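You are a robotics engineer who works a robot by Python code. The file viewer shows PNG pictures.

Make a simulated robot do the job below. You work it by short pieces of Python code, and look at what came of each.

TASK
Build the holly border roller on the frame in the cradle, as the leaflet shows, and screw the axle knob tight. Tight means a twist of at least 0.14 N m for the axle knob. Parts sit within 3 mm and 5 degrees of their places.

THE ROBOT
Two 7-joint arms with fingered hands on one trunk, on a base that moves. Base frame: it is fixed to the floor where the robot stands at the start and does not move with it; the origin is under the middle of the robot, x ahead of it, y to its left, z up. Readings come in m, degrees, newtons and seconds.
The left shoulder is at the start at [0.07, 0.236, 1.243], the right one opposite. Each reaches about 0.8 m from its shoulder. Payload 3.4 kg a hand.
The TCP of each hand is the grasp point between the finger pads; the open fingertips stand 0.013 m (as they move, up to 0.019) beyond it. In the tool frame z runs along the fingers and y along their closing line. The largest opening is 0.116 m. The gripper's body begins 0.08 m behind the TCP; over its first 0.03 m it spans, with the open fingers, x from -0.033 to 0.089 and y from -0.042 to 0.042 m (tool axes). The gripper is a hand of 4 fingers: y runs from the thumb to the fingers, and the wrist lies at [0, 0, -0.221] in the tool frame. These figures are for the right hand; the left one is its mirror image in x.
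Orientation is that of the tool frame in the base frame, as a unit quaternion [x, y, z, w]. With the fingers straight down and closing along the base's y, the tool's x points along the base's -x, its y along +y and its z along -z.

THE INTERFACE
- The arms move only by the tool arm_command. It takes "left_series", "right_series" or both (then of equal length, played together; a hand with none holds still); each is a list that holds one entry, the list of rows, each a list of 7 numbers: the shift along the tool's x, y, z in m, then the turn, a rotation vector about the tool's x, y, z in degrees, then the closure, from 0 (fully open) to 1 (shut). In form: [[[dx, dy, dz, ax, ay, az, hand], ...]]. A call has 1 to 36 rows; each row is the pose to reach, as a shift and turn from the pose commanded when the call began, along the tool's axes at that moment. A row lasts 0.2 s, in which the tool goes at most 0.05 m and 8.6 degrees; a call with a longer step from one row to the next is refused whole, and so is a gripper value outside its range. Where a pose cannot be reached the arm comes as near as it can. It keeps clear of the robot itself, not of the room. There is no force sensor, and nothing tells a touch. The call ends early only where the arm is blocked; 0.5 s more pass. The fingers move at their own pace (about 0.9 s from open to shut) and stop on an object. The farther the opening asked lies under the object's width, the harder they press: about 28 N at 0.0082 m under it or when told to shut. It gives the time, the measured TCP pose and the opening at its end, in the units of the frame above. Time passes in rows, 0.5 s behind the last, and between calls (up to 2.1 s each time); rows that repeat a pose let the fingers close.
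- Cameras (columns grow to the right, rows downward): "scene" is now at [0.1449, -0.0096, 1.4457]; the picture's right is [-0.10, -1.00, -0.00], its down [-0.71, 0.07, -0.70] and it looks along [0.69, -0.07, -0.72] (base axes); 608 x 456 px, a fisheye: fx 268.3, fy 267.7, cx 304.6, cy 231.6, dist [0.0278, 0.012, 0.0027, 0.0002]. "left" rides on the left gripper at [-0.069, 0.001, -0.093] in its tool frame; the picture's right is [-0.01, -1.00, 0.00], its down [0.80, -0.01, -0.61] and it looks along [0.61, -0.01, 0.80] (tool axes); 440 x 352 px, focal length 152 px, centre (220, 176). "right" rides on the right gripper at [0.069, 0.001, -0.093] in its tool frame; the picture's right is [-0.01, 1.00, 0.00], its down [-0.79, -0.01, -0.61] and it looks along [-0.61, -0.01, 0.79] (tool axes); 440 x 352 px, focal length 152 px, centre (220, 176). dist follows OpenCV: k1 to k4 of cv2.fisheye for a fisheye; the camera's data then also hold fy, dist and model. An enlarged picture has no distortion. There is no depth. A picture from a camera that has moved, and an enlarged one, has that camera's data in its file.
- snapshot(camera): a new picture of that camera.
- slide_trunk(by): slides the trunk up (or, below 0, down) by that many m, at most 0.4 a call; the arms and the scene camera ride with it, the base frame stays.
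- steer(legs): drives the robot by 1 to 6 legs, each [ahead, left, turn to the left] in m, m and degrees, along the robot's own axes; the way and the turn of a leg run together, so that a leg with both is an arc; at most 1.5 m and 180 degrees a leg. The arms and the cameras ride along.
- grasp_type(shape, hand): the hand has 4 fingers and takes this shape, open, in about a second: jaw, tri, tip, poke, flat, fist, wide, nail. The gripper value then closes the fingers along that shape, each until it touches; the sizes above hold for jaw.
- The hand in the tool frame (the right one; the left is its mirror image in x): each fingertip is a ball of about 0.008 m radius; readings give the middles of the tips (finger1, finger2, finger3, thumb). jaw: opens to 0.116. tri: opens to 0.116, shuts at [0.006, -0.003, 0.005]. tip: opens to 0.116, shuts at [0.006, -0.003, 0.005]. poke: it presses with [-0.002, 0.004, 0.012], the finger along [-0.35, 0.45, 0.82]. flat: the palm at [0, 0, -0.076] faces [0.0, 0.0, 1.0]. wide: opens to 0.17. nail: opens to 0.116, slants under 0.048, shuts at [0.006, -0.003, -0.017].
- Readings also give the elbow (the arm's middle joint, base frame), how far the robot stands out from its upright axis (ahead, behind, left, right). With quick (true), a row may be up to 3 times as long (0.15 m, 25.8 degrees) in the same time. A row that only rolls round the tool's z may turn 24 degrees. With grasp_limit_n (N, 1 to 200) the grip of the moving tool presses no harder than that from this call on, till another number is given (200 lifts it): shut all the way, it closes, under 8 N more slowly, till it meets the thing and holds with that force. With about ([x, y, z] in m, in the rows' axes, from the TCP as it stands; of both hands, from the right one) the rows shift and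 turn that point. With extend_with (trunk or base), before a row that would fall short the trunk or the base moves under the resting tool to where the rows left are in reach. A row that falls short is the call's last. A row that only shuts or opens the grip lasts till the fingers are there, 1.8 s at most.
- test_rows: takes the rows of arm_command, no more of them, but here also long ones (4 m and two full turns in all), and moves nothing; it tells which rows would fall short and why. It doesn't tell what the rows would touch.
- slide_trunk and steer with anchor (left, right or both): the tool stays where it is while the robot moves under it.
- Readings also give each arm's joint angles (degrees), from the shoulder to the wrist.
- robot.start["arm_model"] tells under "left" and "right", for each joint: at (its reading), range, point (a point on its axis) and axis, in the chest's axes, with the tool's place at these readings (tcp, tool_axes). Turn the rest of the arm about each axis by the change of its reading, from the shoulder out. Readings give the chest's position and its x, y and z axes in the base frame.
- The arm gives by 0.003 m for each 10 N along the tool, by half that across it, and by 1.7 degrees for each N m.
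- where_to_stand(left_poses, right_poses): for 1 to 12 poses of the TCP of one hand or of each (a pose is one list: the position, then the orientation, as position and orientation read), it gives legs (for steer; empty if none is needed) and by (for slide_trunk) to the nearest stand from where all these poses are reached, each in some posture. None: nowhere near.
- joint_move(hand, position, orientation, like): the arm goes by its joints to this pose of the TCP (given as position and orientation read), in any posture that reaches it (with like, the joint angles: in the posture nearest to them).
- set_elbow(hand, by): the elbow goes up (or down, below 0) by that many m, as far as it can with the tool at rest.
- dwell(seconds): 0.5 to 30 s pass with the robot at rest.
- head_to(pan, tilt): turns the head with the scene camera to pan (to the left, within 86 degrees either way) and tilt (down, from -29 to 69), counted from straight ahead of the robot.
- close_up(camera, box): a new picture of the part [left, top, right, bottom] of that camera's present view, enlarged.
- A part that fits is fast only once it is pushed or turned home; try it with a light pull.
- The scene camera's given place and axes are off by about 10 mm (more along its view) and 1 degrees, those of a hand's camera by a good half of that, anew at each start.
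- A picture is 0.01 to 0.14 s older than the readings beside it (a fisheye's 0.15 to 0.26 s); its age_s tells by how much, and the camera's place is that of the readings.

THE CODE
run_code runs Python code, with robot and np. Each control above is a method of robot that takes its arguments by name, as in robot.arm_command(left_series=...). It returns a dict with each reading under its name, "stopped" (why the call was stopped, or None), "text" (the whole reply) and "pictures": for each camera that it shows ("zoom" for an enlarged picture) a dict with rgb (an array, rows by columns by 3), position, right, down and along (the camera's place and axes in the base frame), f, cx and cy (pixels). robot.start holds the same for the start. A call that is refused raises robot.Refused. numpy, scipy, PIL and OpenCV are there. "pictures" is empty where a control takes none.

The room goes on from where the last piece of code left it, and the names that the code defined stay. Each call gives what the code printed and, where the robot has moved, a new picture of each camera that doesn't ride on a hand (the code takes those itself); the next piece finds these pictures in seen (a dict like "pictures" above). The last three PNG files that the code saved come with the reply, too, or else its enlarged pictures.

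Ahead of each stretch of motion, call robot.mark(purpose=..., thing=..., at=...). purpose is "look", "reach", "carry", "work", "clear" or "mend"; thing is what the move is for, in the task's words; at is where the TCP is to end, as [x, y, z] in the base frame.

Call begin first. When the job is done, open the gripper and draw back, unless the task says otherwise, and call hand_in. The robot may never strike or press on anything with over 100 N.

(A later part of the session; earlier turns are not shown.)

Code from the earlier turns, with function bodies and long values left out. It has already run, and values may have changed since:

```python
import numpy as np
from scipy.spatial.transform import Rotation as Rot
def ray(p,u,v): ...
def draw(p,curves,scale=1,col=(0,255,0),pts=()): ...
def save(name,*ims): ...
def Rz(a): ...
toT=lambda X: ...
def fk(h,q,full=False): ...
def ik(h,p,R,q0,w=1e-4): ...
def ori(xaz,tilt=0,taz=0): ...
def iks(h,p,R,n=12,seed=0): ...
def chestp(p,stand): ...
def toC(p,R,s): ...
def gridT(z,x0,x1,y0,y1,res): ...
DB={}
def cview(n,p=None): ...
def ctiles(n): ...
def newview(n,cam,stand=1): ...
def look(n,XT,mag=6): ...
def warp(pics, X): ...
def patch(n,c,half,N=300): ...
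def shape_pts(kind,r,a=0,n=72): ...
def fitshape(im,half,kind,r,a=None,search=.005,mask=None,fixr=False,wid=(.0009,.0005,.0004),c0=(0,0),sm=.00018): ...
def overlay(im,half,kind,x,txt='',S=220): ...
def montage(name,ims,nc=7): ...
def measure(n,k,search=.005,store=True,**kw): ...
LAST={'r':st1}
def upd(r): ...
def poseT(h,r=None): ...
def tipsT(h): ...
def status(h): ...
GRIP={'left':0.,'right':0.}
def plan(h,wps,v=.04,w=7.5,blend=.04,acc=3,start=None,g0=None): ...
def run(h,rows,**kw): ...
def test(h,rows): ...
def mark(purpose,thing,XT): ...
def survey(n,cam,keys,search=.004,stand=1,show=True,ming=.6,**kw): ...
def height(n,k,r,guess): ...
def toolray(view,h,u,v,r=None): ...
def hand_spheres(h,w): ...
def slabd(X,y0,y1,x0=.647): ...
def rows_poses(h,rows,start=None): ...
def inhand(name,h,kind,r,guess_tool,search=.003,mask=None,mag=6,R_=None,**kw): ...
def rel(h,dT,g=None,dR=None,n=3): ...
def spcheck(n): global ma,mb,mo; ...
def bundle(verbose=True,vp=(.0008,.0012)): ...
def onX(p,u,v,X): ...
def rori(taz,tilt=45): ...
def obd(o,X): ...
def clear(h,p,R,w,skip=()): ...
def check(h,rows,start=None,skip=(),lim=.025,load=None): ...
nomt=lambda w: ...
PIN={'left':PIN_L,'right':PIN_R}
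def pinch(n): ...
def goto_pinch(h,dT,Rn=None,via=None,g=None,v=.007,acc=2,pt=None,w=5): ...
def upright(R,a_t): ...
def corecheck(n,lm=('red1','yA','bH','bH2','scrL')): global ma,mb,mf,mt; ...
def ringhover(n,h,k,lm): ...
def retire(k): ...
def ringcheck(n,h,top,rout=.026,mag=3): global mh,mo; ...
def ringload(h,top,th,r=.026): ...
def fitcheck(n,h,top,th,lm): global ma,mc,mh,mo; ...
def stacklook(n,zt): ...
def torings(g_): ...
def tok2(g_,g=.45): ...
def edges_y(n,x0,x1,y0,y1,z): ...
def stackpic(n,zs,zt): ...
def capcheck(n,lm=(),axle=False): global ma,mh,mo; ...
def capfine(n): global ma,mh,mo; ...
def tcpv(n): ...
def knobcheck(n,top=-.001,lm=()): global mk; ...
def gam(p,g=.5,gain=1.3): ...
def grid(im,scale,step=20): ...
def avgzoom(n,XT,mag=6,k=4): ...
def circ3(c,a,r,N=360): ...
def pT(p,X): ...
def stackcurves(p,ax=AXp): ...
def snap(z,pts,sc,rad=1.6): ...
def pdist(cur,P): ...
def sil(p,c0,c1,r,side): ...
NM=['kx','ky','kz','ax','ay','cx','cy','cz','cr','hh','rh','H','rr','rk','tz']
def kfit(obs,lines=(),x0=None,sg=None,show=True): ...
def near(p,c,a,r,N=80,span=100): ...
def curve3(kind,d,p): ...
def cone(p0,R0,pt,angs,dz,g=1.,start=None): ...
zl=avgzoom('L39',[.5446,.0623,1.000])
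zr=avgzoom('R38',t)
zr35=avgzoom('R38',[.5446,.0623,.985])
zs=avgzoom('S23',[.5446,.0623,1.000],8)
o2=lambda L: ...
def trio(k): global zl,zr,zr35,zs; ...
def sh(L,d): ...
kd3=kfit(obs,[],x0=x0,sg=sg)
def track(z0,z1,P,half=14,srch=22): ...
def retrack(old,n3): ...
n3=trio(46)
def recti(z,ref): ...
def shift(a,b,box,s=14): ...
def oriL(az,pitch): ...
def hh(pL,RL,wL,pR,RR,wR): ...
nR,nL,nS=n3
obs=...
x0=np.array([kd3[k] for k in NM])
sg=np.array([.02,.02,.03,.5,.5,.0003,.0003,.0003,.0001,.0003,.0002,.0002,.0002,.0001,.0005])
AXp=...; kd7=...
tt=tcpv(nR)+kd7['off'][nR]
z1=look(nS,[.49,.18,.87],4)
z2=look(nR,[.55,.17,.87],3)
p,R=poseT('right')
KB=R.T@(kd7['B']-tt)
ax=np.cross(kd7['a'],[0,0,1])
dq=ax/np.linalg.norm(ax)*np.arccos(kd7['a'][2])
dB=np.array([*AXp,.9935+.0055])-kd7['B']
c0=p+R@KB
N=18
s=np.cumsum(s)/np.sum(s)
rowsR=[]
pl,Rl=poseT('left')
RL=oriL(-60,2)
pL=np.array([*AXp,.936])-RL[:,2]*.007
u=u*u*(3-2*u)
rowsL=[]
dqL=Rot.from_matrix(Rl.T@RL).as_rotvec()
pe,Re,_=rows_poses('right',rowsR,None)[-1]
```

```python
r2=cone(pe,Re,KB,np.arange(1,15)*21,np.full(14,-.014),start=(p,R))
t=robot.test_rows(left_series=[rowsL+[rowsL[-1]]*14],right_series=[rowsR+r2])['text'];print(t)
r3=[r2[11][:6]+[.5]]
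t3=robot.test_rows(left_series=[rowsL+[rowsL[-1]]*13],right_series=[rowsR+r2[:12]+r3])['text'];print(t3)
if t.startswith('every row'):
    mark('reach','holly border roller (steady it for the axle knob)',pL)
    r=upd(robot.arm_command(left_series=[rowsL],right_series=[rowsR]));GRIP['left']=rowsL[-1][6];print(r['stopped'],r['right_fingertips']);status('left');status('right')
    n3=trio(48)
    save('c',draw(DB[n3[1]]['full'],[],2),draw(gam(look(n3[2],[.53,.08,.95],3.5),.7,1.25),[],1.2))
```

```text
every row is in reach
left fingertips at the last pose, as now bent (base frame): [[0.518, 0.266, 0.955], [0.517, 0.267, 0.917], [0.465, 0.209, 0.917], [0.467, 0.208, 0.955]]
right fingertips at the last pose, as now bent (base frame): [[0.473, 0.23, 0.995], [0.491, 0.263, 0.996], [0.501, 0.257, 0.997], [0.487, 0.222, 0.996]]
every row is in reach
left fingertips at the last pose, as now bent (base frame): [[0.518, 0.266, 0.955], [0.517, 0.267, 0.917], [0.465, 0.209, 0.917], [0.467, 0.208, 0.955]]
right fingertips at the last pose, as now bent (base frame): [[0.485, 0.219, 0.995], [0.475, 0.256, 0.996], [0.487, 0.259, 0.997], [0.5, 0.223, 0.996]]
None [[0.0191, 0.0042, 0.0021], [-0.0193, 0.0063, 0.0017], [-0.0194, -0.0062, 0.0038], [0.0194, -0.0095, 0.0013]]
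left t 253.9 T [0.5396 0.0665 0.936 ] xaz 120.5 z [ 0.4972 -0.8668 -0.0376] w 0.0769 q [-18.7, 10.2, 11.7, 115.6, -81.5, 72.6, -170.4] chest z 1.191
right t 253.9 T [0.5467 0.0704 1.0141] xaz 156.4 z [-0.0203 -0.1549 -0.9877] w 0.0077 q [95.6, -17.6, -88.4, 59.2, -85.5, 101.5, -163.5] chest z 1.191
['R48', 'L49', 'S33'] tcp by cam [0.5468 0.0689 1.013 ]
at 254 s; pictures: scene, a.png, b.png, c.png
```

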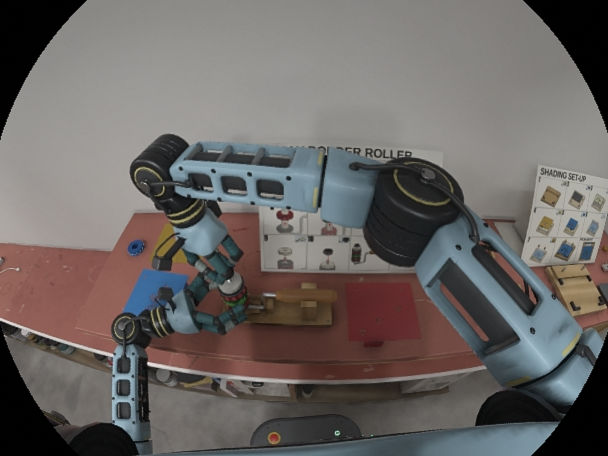

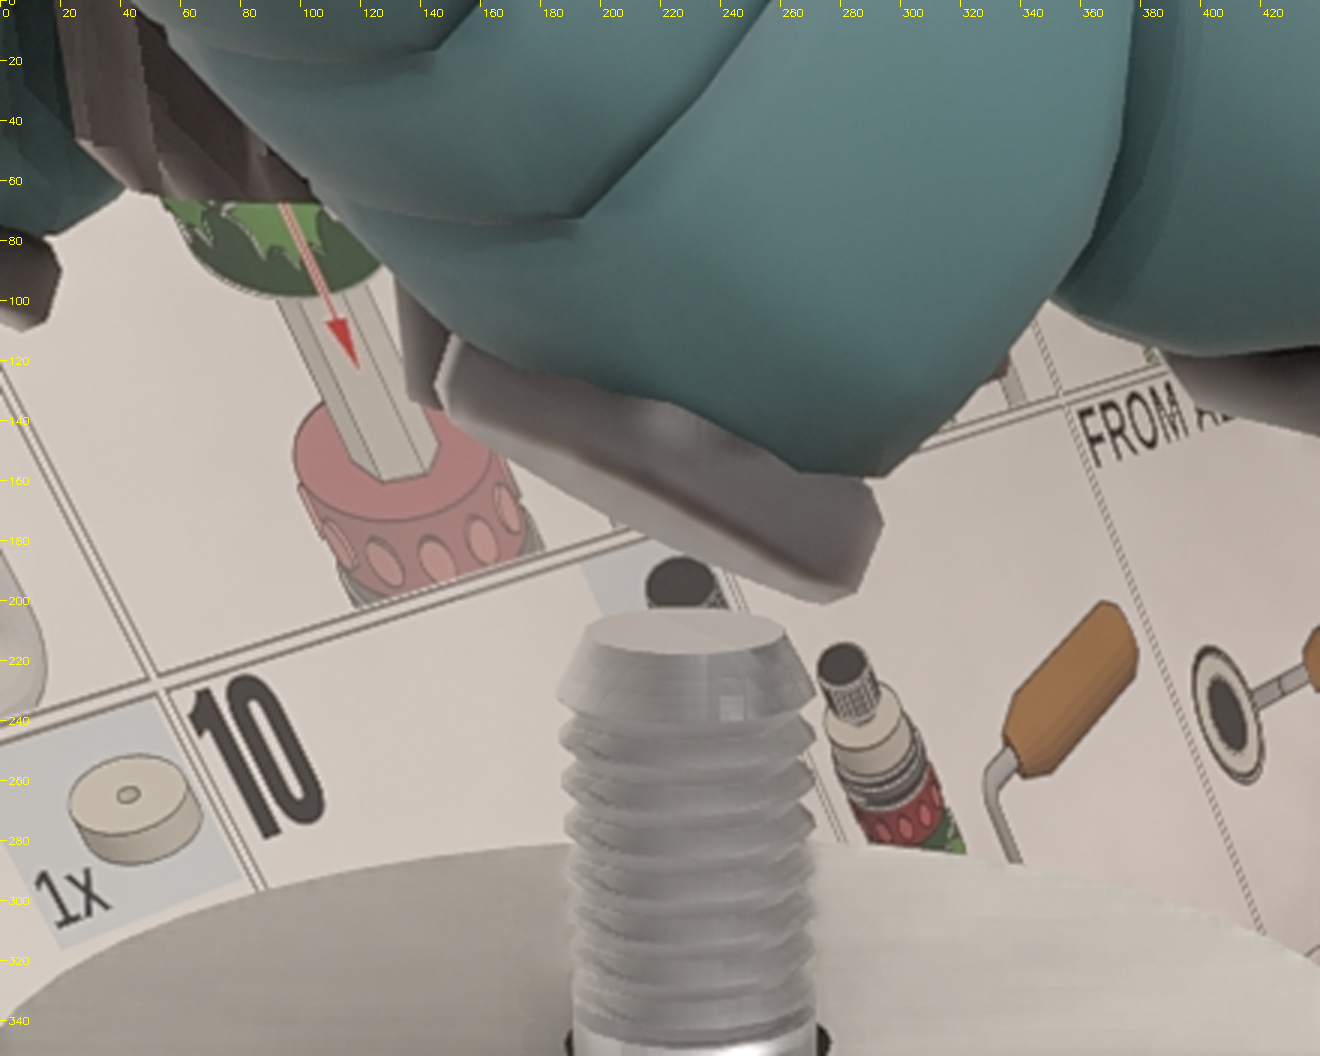

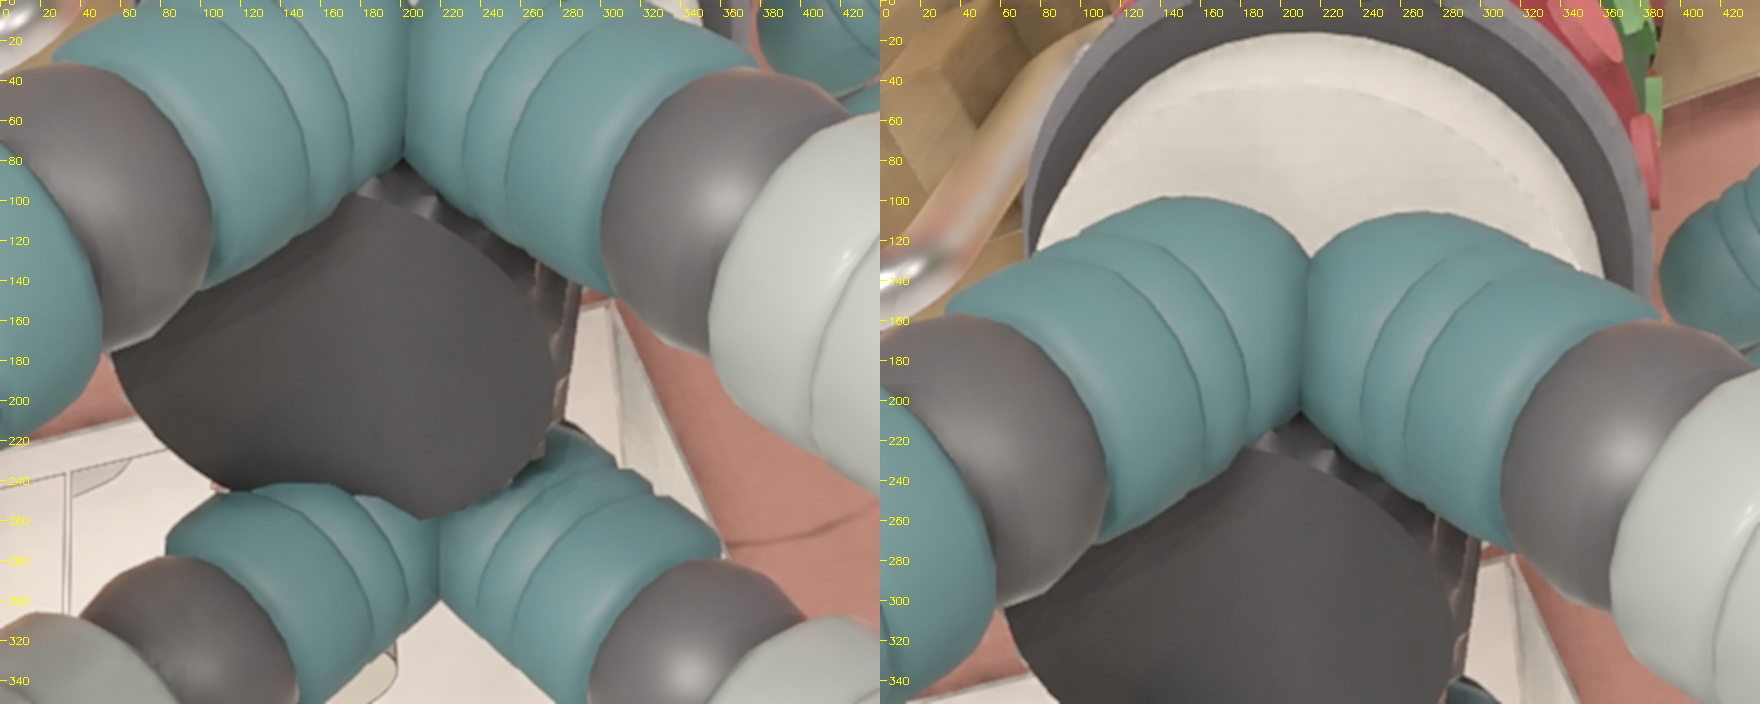

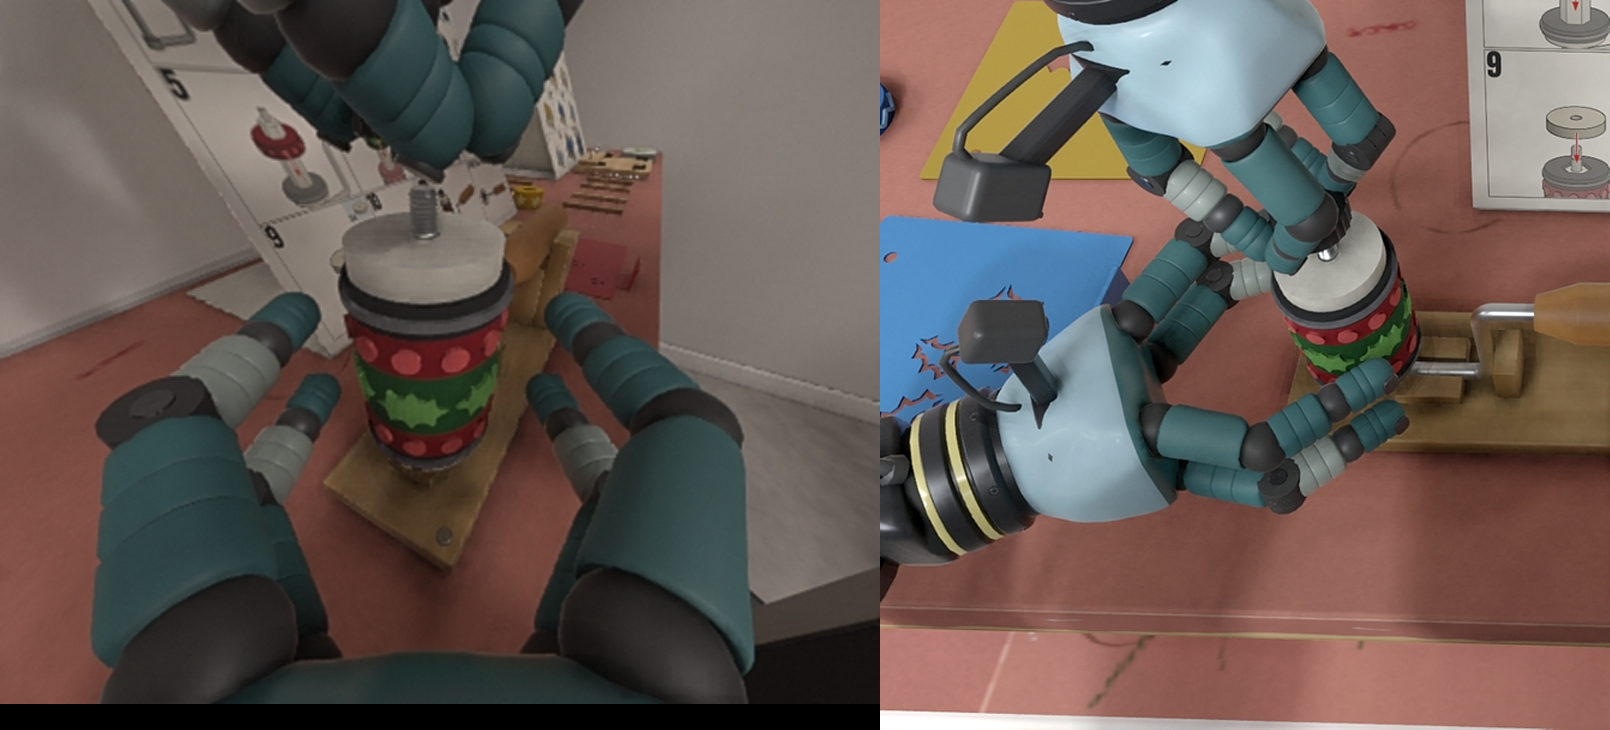

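```python
nR,nL,nS=n3
pl,Rl=poseT('left');cl=cview(nL,zl);o,d=ray(cl,686/3,631/3);o=toT(o);d=toT(d);t=tcpv(nL)
s_=((np.array([*AXp,.9935])-o)@d)/(d@d);tipL=o+d*s_;print('tip by left cam',tipL,'tcp',t,pl,'tip in left tool',Rl.T@(tipL-t))
z1=look(nL,[*AXp,.955],1.8);z2=look(nL,[*AXp,.917],2.5)
save('a',grid(draw(gam(z1,.7,1.25),[],2),2),grid(draw(gam(z2,.7,1.25),[],2),2))
print(LAST['r']['left_fingertips'])
```

```text
tip by left cam [0.5441 0.0618 0.9942] tcp [0.5394 0.0656 0.9381] [0.5396 0.0665 0.936 ] tip in left tool [-0.0563  0.0022  0.0036]
[[-0.0198, 0.0466, 0.0052], [0.0191, 0.0469, 0.0046], [0.0193, -0.0465, 0.0039], [-0.0192, -0.0467, 0.0052]]
at 254 s; pictures: a.png
```

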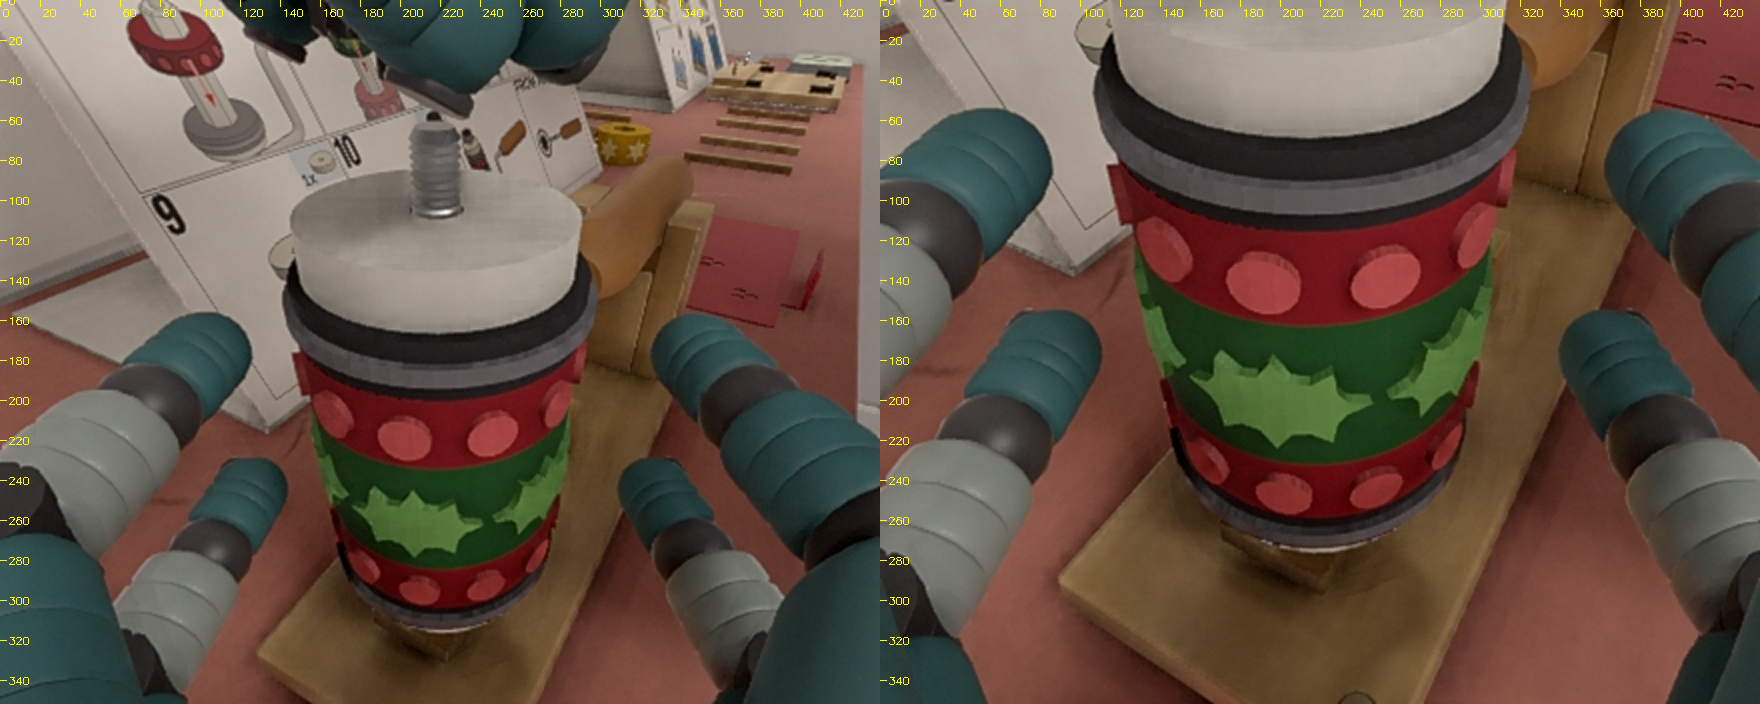

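```python
rows=[[0,.0012,0,0,0,0,.39],[0,.002,0,0,0,0,.45],[0,.002,0,0,0,0,.49],[0,.002,0,0,0,0,.53],[0,.002,0,0,0,0,.57],[0,.002,0,0,0,0,.62],[0,.002,0,0,0,0,.68]]
mark('reach','holly border roller (steady it for the axle knob)',pl+Rl[:,1]*.002)
r=run('left',rows,grasp_limit_n=22);print(r['stopped'],r['left_fingertips'],r['right_fingertips']);status('right')
def trio(k):
    global zl,zr,zr35,zs
    n=['R%d'%k,'L%d'%(k+1),'S%d'%(k-15)]
    newview(n[0],'right');newview(n[1],'left');newview(n[2],'scene')
    zl=avgzoom(n[1],[*AXp,.998],2.9);t=tcpv(n[0]);zr=avgzoom(n[0],t);zr35=avgzoom(n[0],[*AXp,.980]);zs=avgzoom(n[2],[*AXp,1.000],8)
    save('a',grid(draw(gam(zl),[],3),3));save('b',grid(draw(gam(zr),[],2),2),grid(draw(gam(zr35),[],2),2));save('c',grid(draw(gam(zs),[],2),2))
    print(n,'tcp by cam',t);return n
n3=trio(50)
```

```text
left t 255.9 T [0.5414 0.0662 0.9366] xaz 119.7 z [ 0.4945 -0.8684 -0.0362] w 0.0473 q [-18.1, 10.3, 11.6, 115.1, -81.6, 72.6, -170.3] chest z 1.191
None [[-0.0188, 0.0313, 0.0042], [0.0188, 0.0309, 0.0042], [0.0189, -0.031, 0.0038], [-0.0191, -0.0323, 0.0037]] [[0.0191, 0.0042, 0.0021], [-0.0189, 0.0036, 0.0019], [-0.0194, -0.0062, 0.0038], [0.0191, -0.0088, 0.0015]]
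right t 255.9 T [0.5467 0.0703 1.0141] xaz 156.4 z [-0.0203 -0.1549 -0.9877] w 0.0074 q [95.6, -17.6, -88.4, 59.2, -85.5, 101.5, -163.5] chest z 1.191
['R50', 'L51', 'S35'] tcp by cam [0.5467 0.0688 1.013 ]
at 256 s; pictures: scene, a.png, b.png, c.png
```

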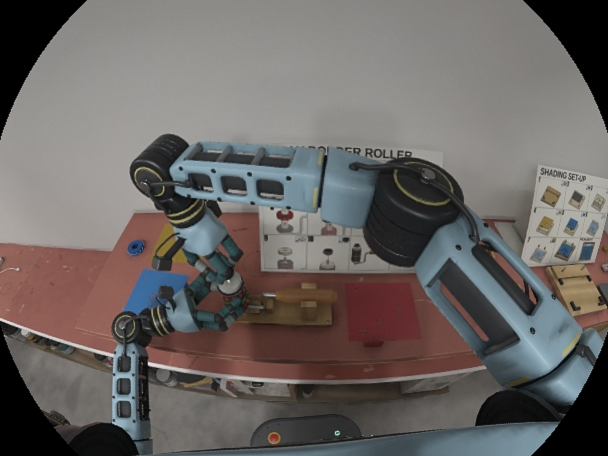

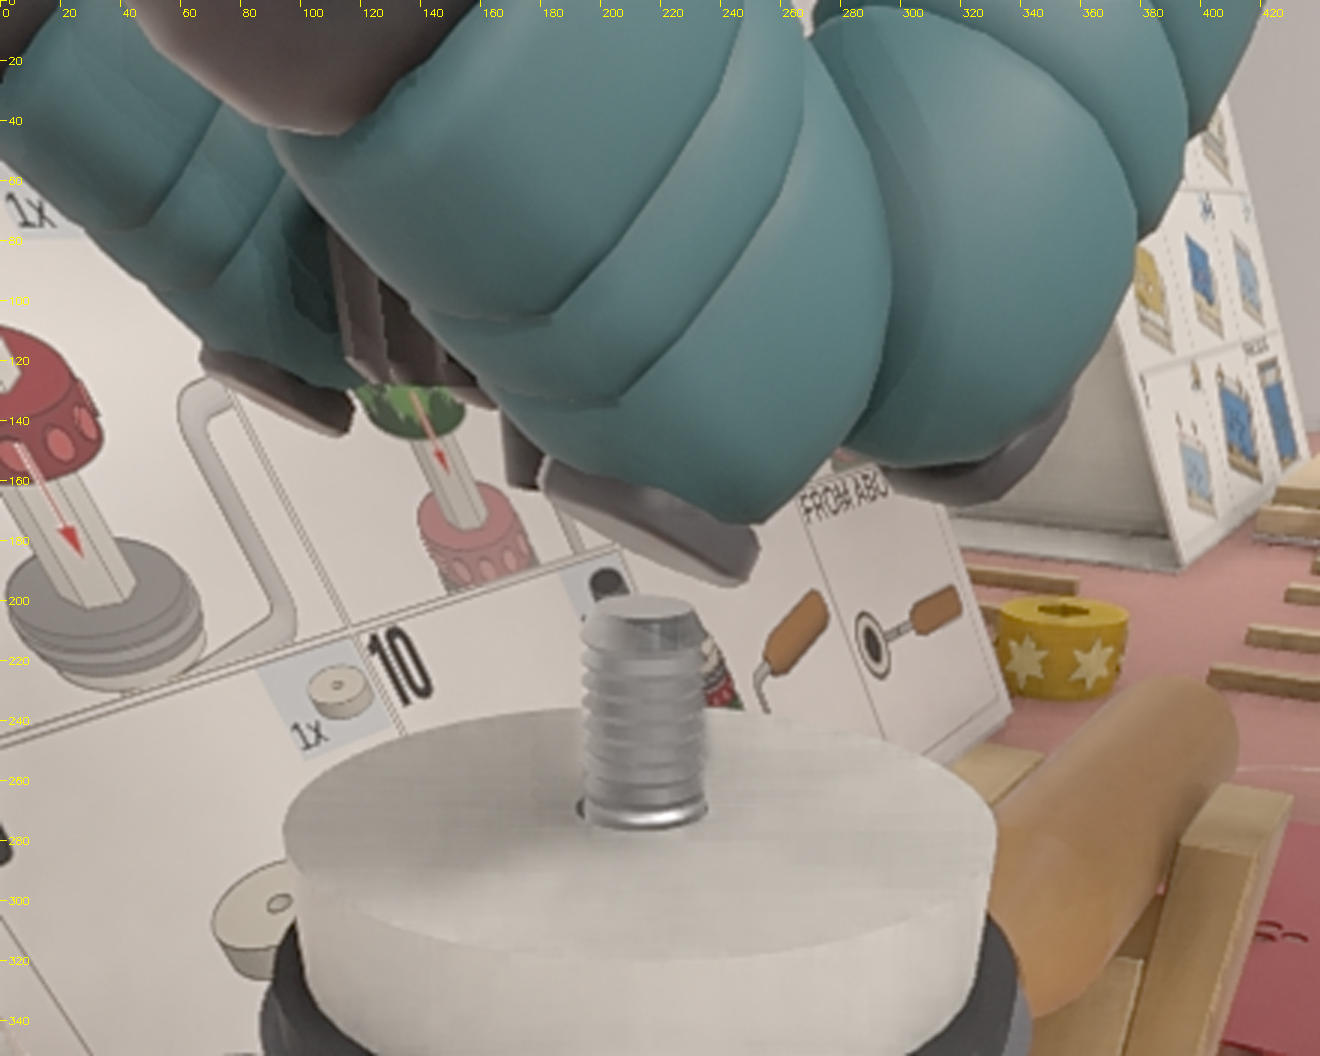

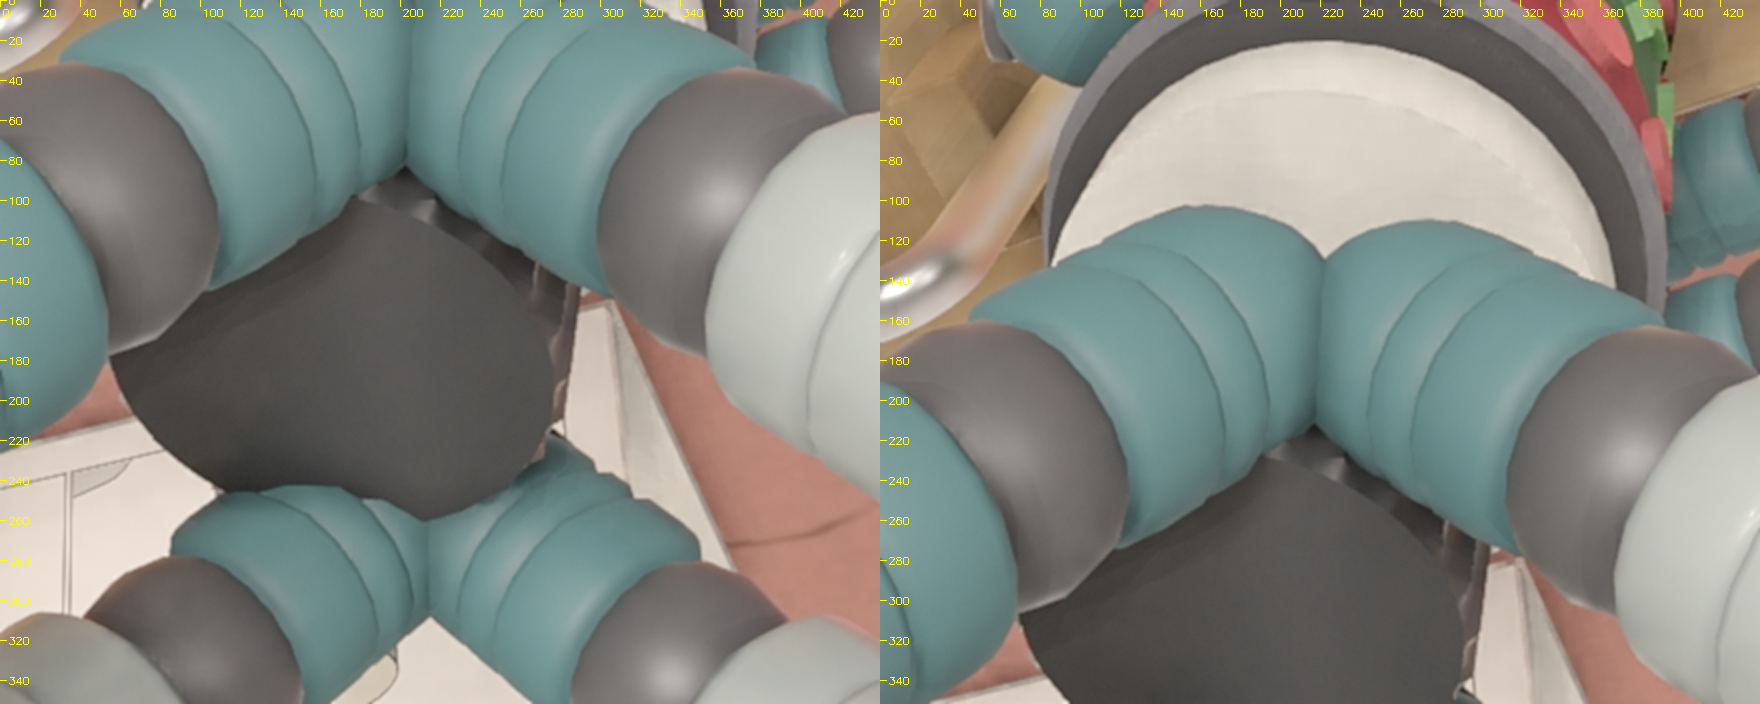

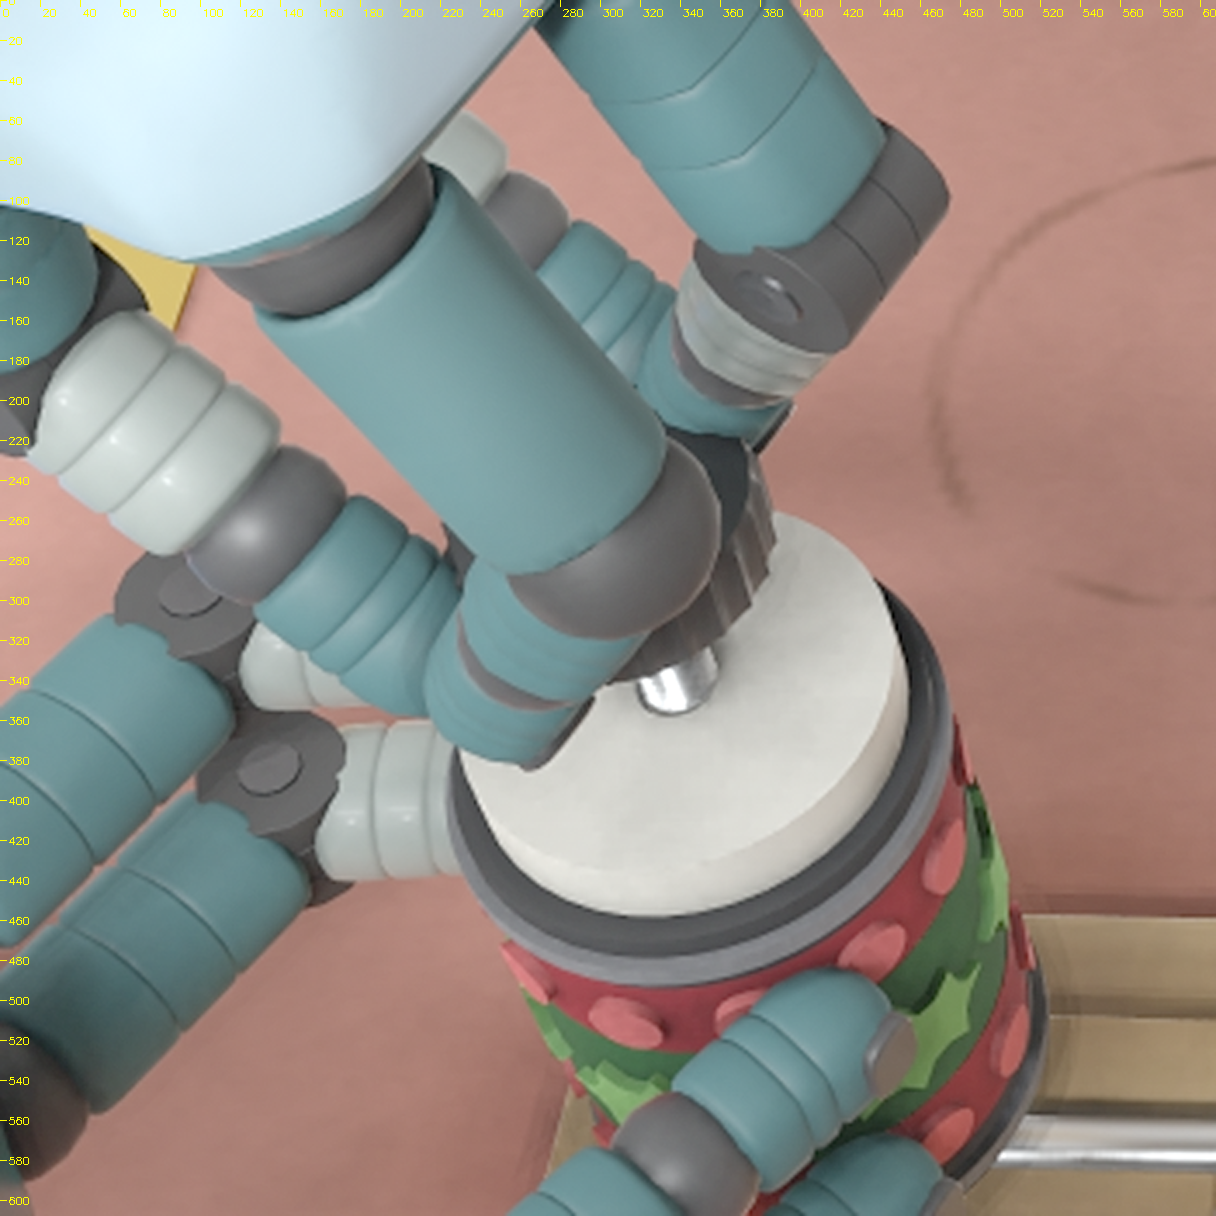

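```python
nR,nL,nS=n3
obs=[(nL,zl,'tip',snap(zl,[(597,604),(612,597),(643,594),(675,597),(691,604)],3),.4),
(nL,zl,'asilL',np.array([(581,660),(582,720),(583,780)])/3,.5),(nL,zl,'asilR',np.array([(706,700),(706,740),(706,780)])/3,.5),
(nL,zl,'ctop',snap(zl,[(283,830),(292,800),(325,769),(370,745),(430,726),(500,713)],3,2),.6),
(nL,zl,'ctop',snap(zl,[(780,715),(850,729),(920,753),(965,780),(990,808),(997,835)],3,2),.6),
(nL,zl,'ctop',snap(zl,[(520,950),(640,960),(760,951),(860,929),(940,893)],3,2.5),1.5),
(nL,zl,'hsilL',snap(zl,[(503,432),(504,455),(506,478)],3),.5),
(nL,zl,'hbot',snap(zl,[(515,487),(527,488),(538,489)],3),.7),
(nL,zl,'kbot',snap(zl,[(385,384),(420,385),(465,386)],3),.8),
(nR,zr,'ktop',snap(zr,[(112,365),(122,395),(145,432),(178,463),(210,486)],2),.8),
(nR,zr,'ktop',snap(zr,[(365,198),(410,212),(460,240),(500,275),(533,320),(552,370),(550,420),(530,462),(495,494),(450,515)],2),.8),
(nR,zr35,'cbot',snap(zr35,o2([(1150,106),(1200,70),(1260,47),(1325,40),(1395,49),(1465,78),(1530,128),(1580,192),(1610,262)]),2,2.5),.7),
(nR,zr35,'ctop',snap(zr35,o2([(1230,98),(1300,90),(1370,98),(1440,123),(1505,166),(1555,220)]),2,3),1.2),
(nS,zs,'ktop',snap(zs,[(720,438),(738,450),(748,475),(745,505),(728,535)],2,2),1.5),
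(nS,zs,'kbot',snap(zs,[(610,684),(650,678),(690,661),(735,624),(765,580),(775,540)],2,2),1.5),
(nS,zs,'cbot',snap(zs,[(496,843),(536,883),(596,909),(656,916),(726,904),(796,870),(856,813),(891,758)],2,2.5),.6),
(nS,zs,'ctop',snap(zs,[(556,856),(616,870),(696,863),(776,828),(846,768),(886,703)],2,2.5),1.)]
lines=[(nL,zl,np.array([(378,285),(386,355)])/3,1.),(nL,zl,np.array([(330,240),(347,360)])/3,1.)]
x0=np.array([kd7[k] for k in NM]);x0[:7]=[*AXp,1.015,0,0,0,0];sg=np.array([.02,.02,.03,.05,.05,.0003,.0003,.0003,.0001,.0002,.0002,.0002,.0002,.0001,.0004])
kd8=kfit(obs,lines,x0=x0,sg=sg)
p,R=poseT('right');tt=tcpv(nR)+kd8['off'][nR];print('tcp',tt,p,'C in tool',R.T@(kd8['C']-tt),'B in tool',R.T@(kd8['B']-tt),'axis',R.T@kd8['a'])
```

```text
cost 32.1 n 127 {'kx': '543.58±0.19', 'ky': '62.61±0.24', 'kz': '1016.21±0.26', 'ax': '2.71±0.35', 'ay': '-0.97±0.35', 'cx': '0.17±0.14', 'cy': '0.14±0.23', 'cz': '981.62±0.23', 'cr': '23.01±0.07', 'hh': '10.94±0.14', 'rh': '8.16±0.12', 'H': '15.88±0.13', 'rr': '15.60±0.14', 'rk': '15.02±0.06', 'tz': '993.53±0.23'}
L51 [-0.73 -0.85 -0.52]
R50 [ 0.35 -0.47 -0.82]
S35 [-0.06 -0.4   0.4 ]
bottom centre rel. axle tip (mm) [-1.2   0.97  6.81] lean 2.9 deg
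['L51 tip 0.7', 'L51 asilL 0.6', 'L51 asilR 0.8', 'L51 ctop 0.2', 'L51 ctop 0.3', 'L51 ctop 1.3', 'L51 hsilL 0.4', 'L51 hbot 0.3', 'L51 kbot 0.2', 'R50 ktop 0.1', 'R50 ktop 1.2', 'R50 cbot 0.3', 'R50 ctop 0.1', 'S35 ktop 1.7', 'S35 kbot 1.1', 'S35 cbot 0.6', 'S35 ctop 0.5'] [0.9 0.1]
tcp [0.5471 0.0684 1.0122] [0.5467 0.0703 1.0141] C in tool [ 0.0007 -0.0072 -0.003 ] B in tool [ 0.0022 -0.0049  0.0127] axis [-0.0938 -0.146  -0.9848]
at 256 s; pictures: a.png, b.png
```

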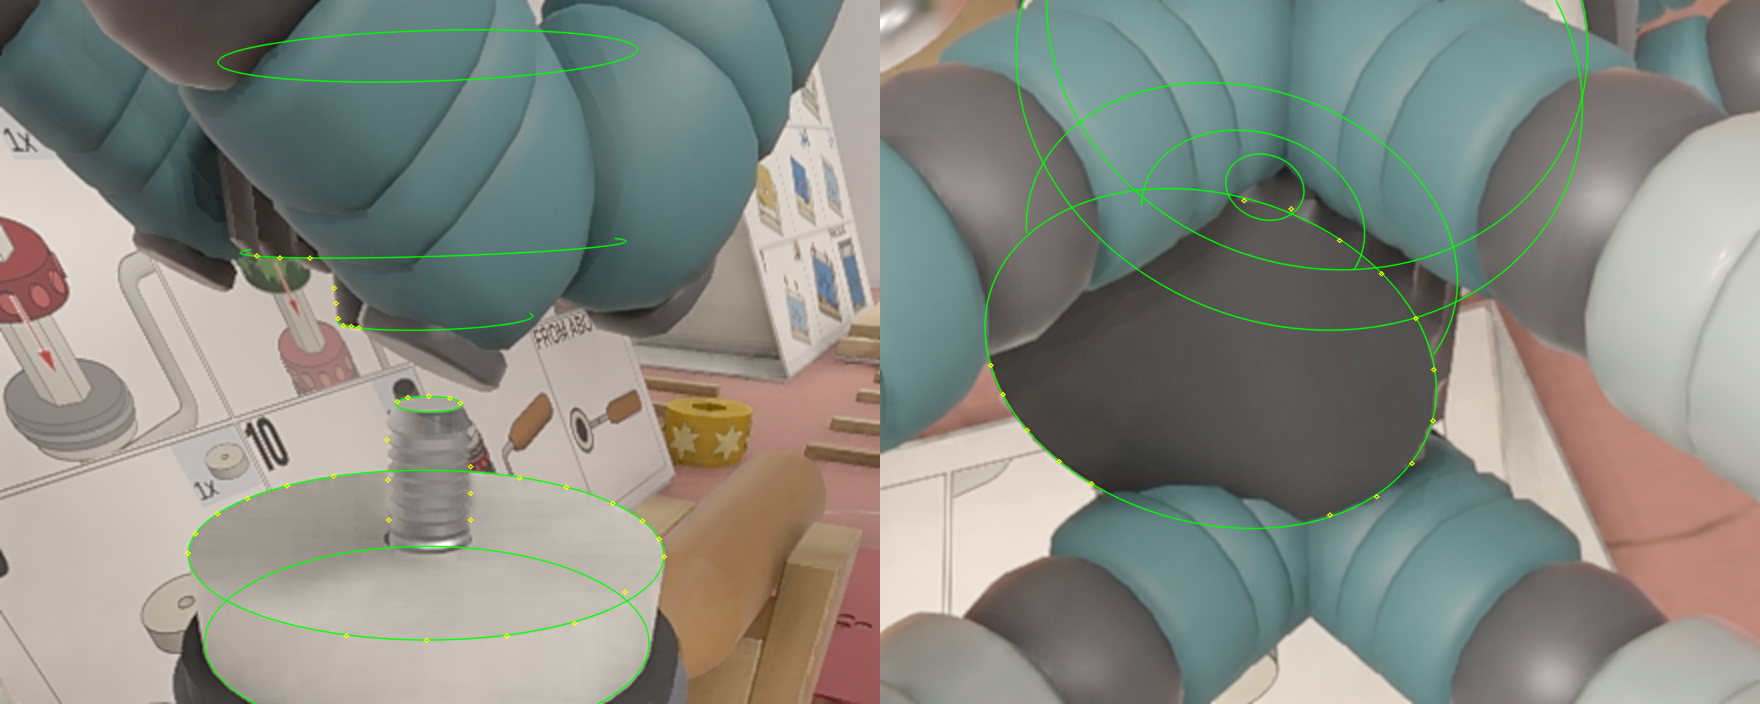

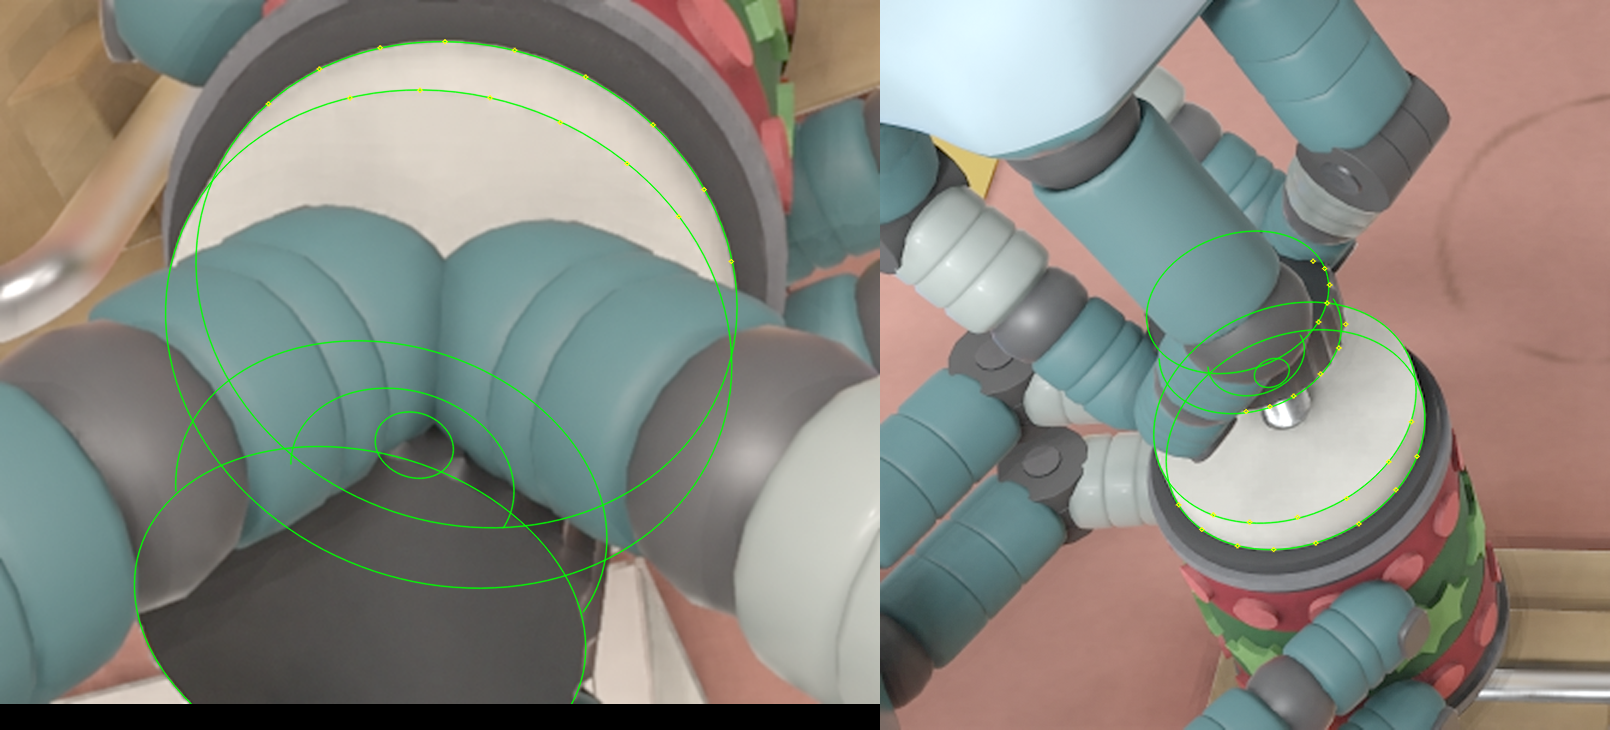

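```python
p,R=poseT('right');KB=R.T@(kd8['B']-tt)
ax=np.cross(kd8['a'],[0,0,1]);dq=ax/np.linalg.norm(ax)*np.arccos(kd8['a'][2])*.65;Rn=Rot.from_rotvec(dq).as_matrix()@R
dT=np.array([*AXp,.9935+.0018])-kd8['B']
rows,e=goto_pinch('right',dT,Rn,pt=KB,v=.0025,acc=2);print(dT,len(rows));test('right',rows)
mark('carry','axle knob',e)
r=run('right',rows);print(r['stopped'],r['right_fingertips'])
old=(obs,zl,zr,zr35,zs);n3=trio(52)
```

```text
[ 0.0012 -0.001  -0.005 ] 5
5 rows: every row is in reach
right fingertips at the last pose, as now bent (base frame): [[0.476, 0.251, 1.004], [0.514, 0.248, 1.006], [0.513, 0.238, 1.007], [0.475, 0.239, 1.005]]
right t 257.2 T [0.5468 0.0691 1.0076] xaz 156.6 z [ 0.0118 -0.1609 -0.9869] w 0.0074 q [95.6, -17.4, -89.3, 60.7, -86.6, 100.8, -162.5] chest z 1.191
None [[0.0191, 0.0042, 0.0021], [-0.0189, 0.0036, 0.0019], [-0.0194, -0.0062, 0.0038], [0.0191, -0.0088, 0.0015]]
['R52', 'L53', 'S37'] tcp by cam [0.5482 0.0682 1.0074]
at 257 s; pictures: scene, a.png, b.png, c.png
```

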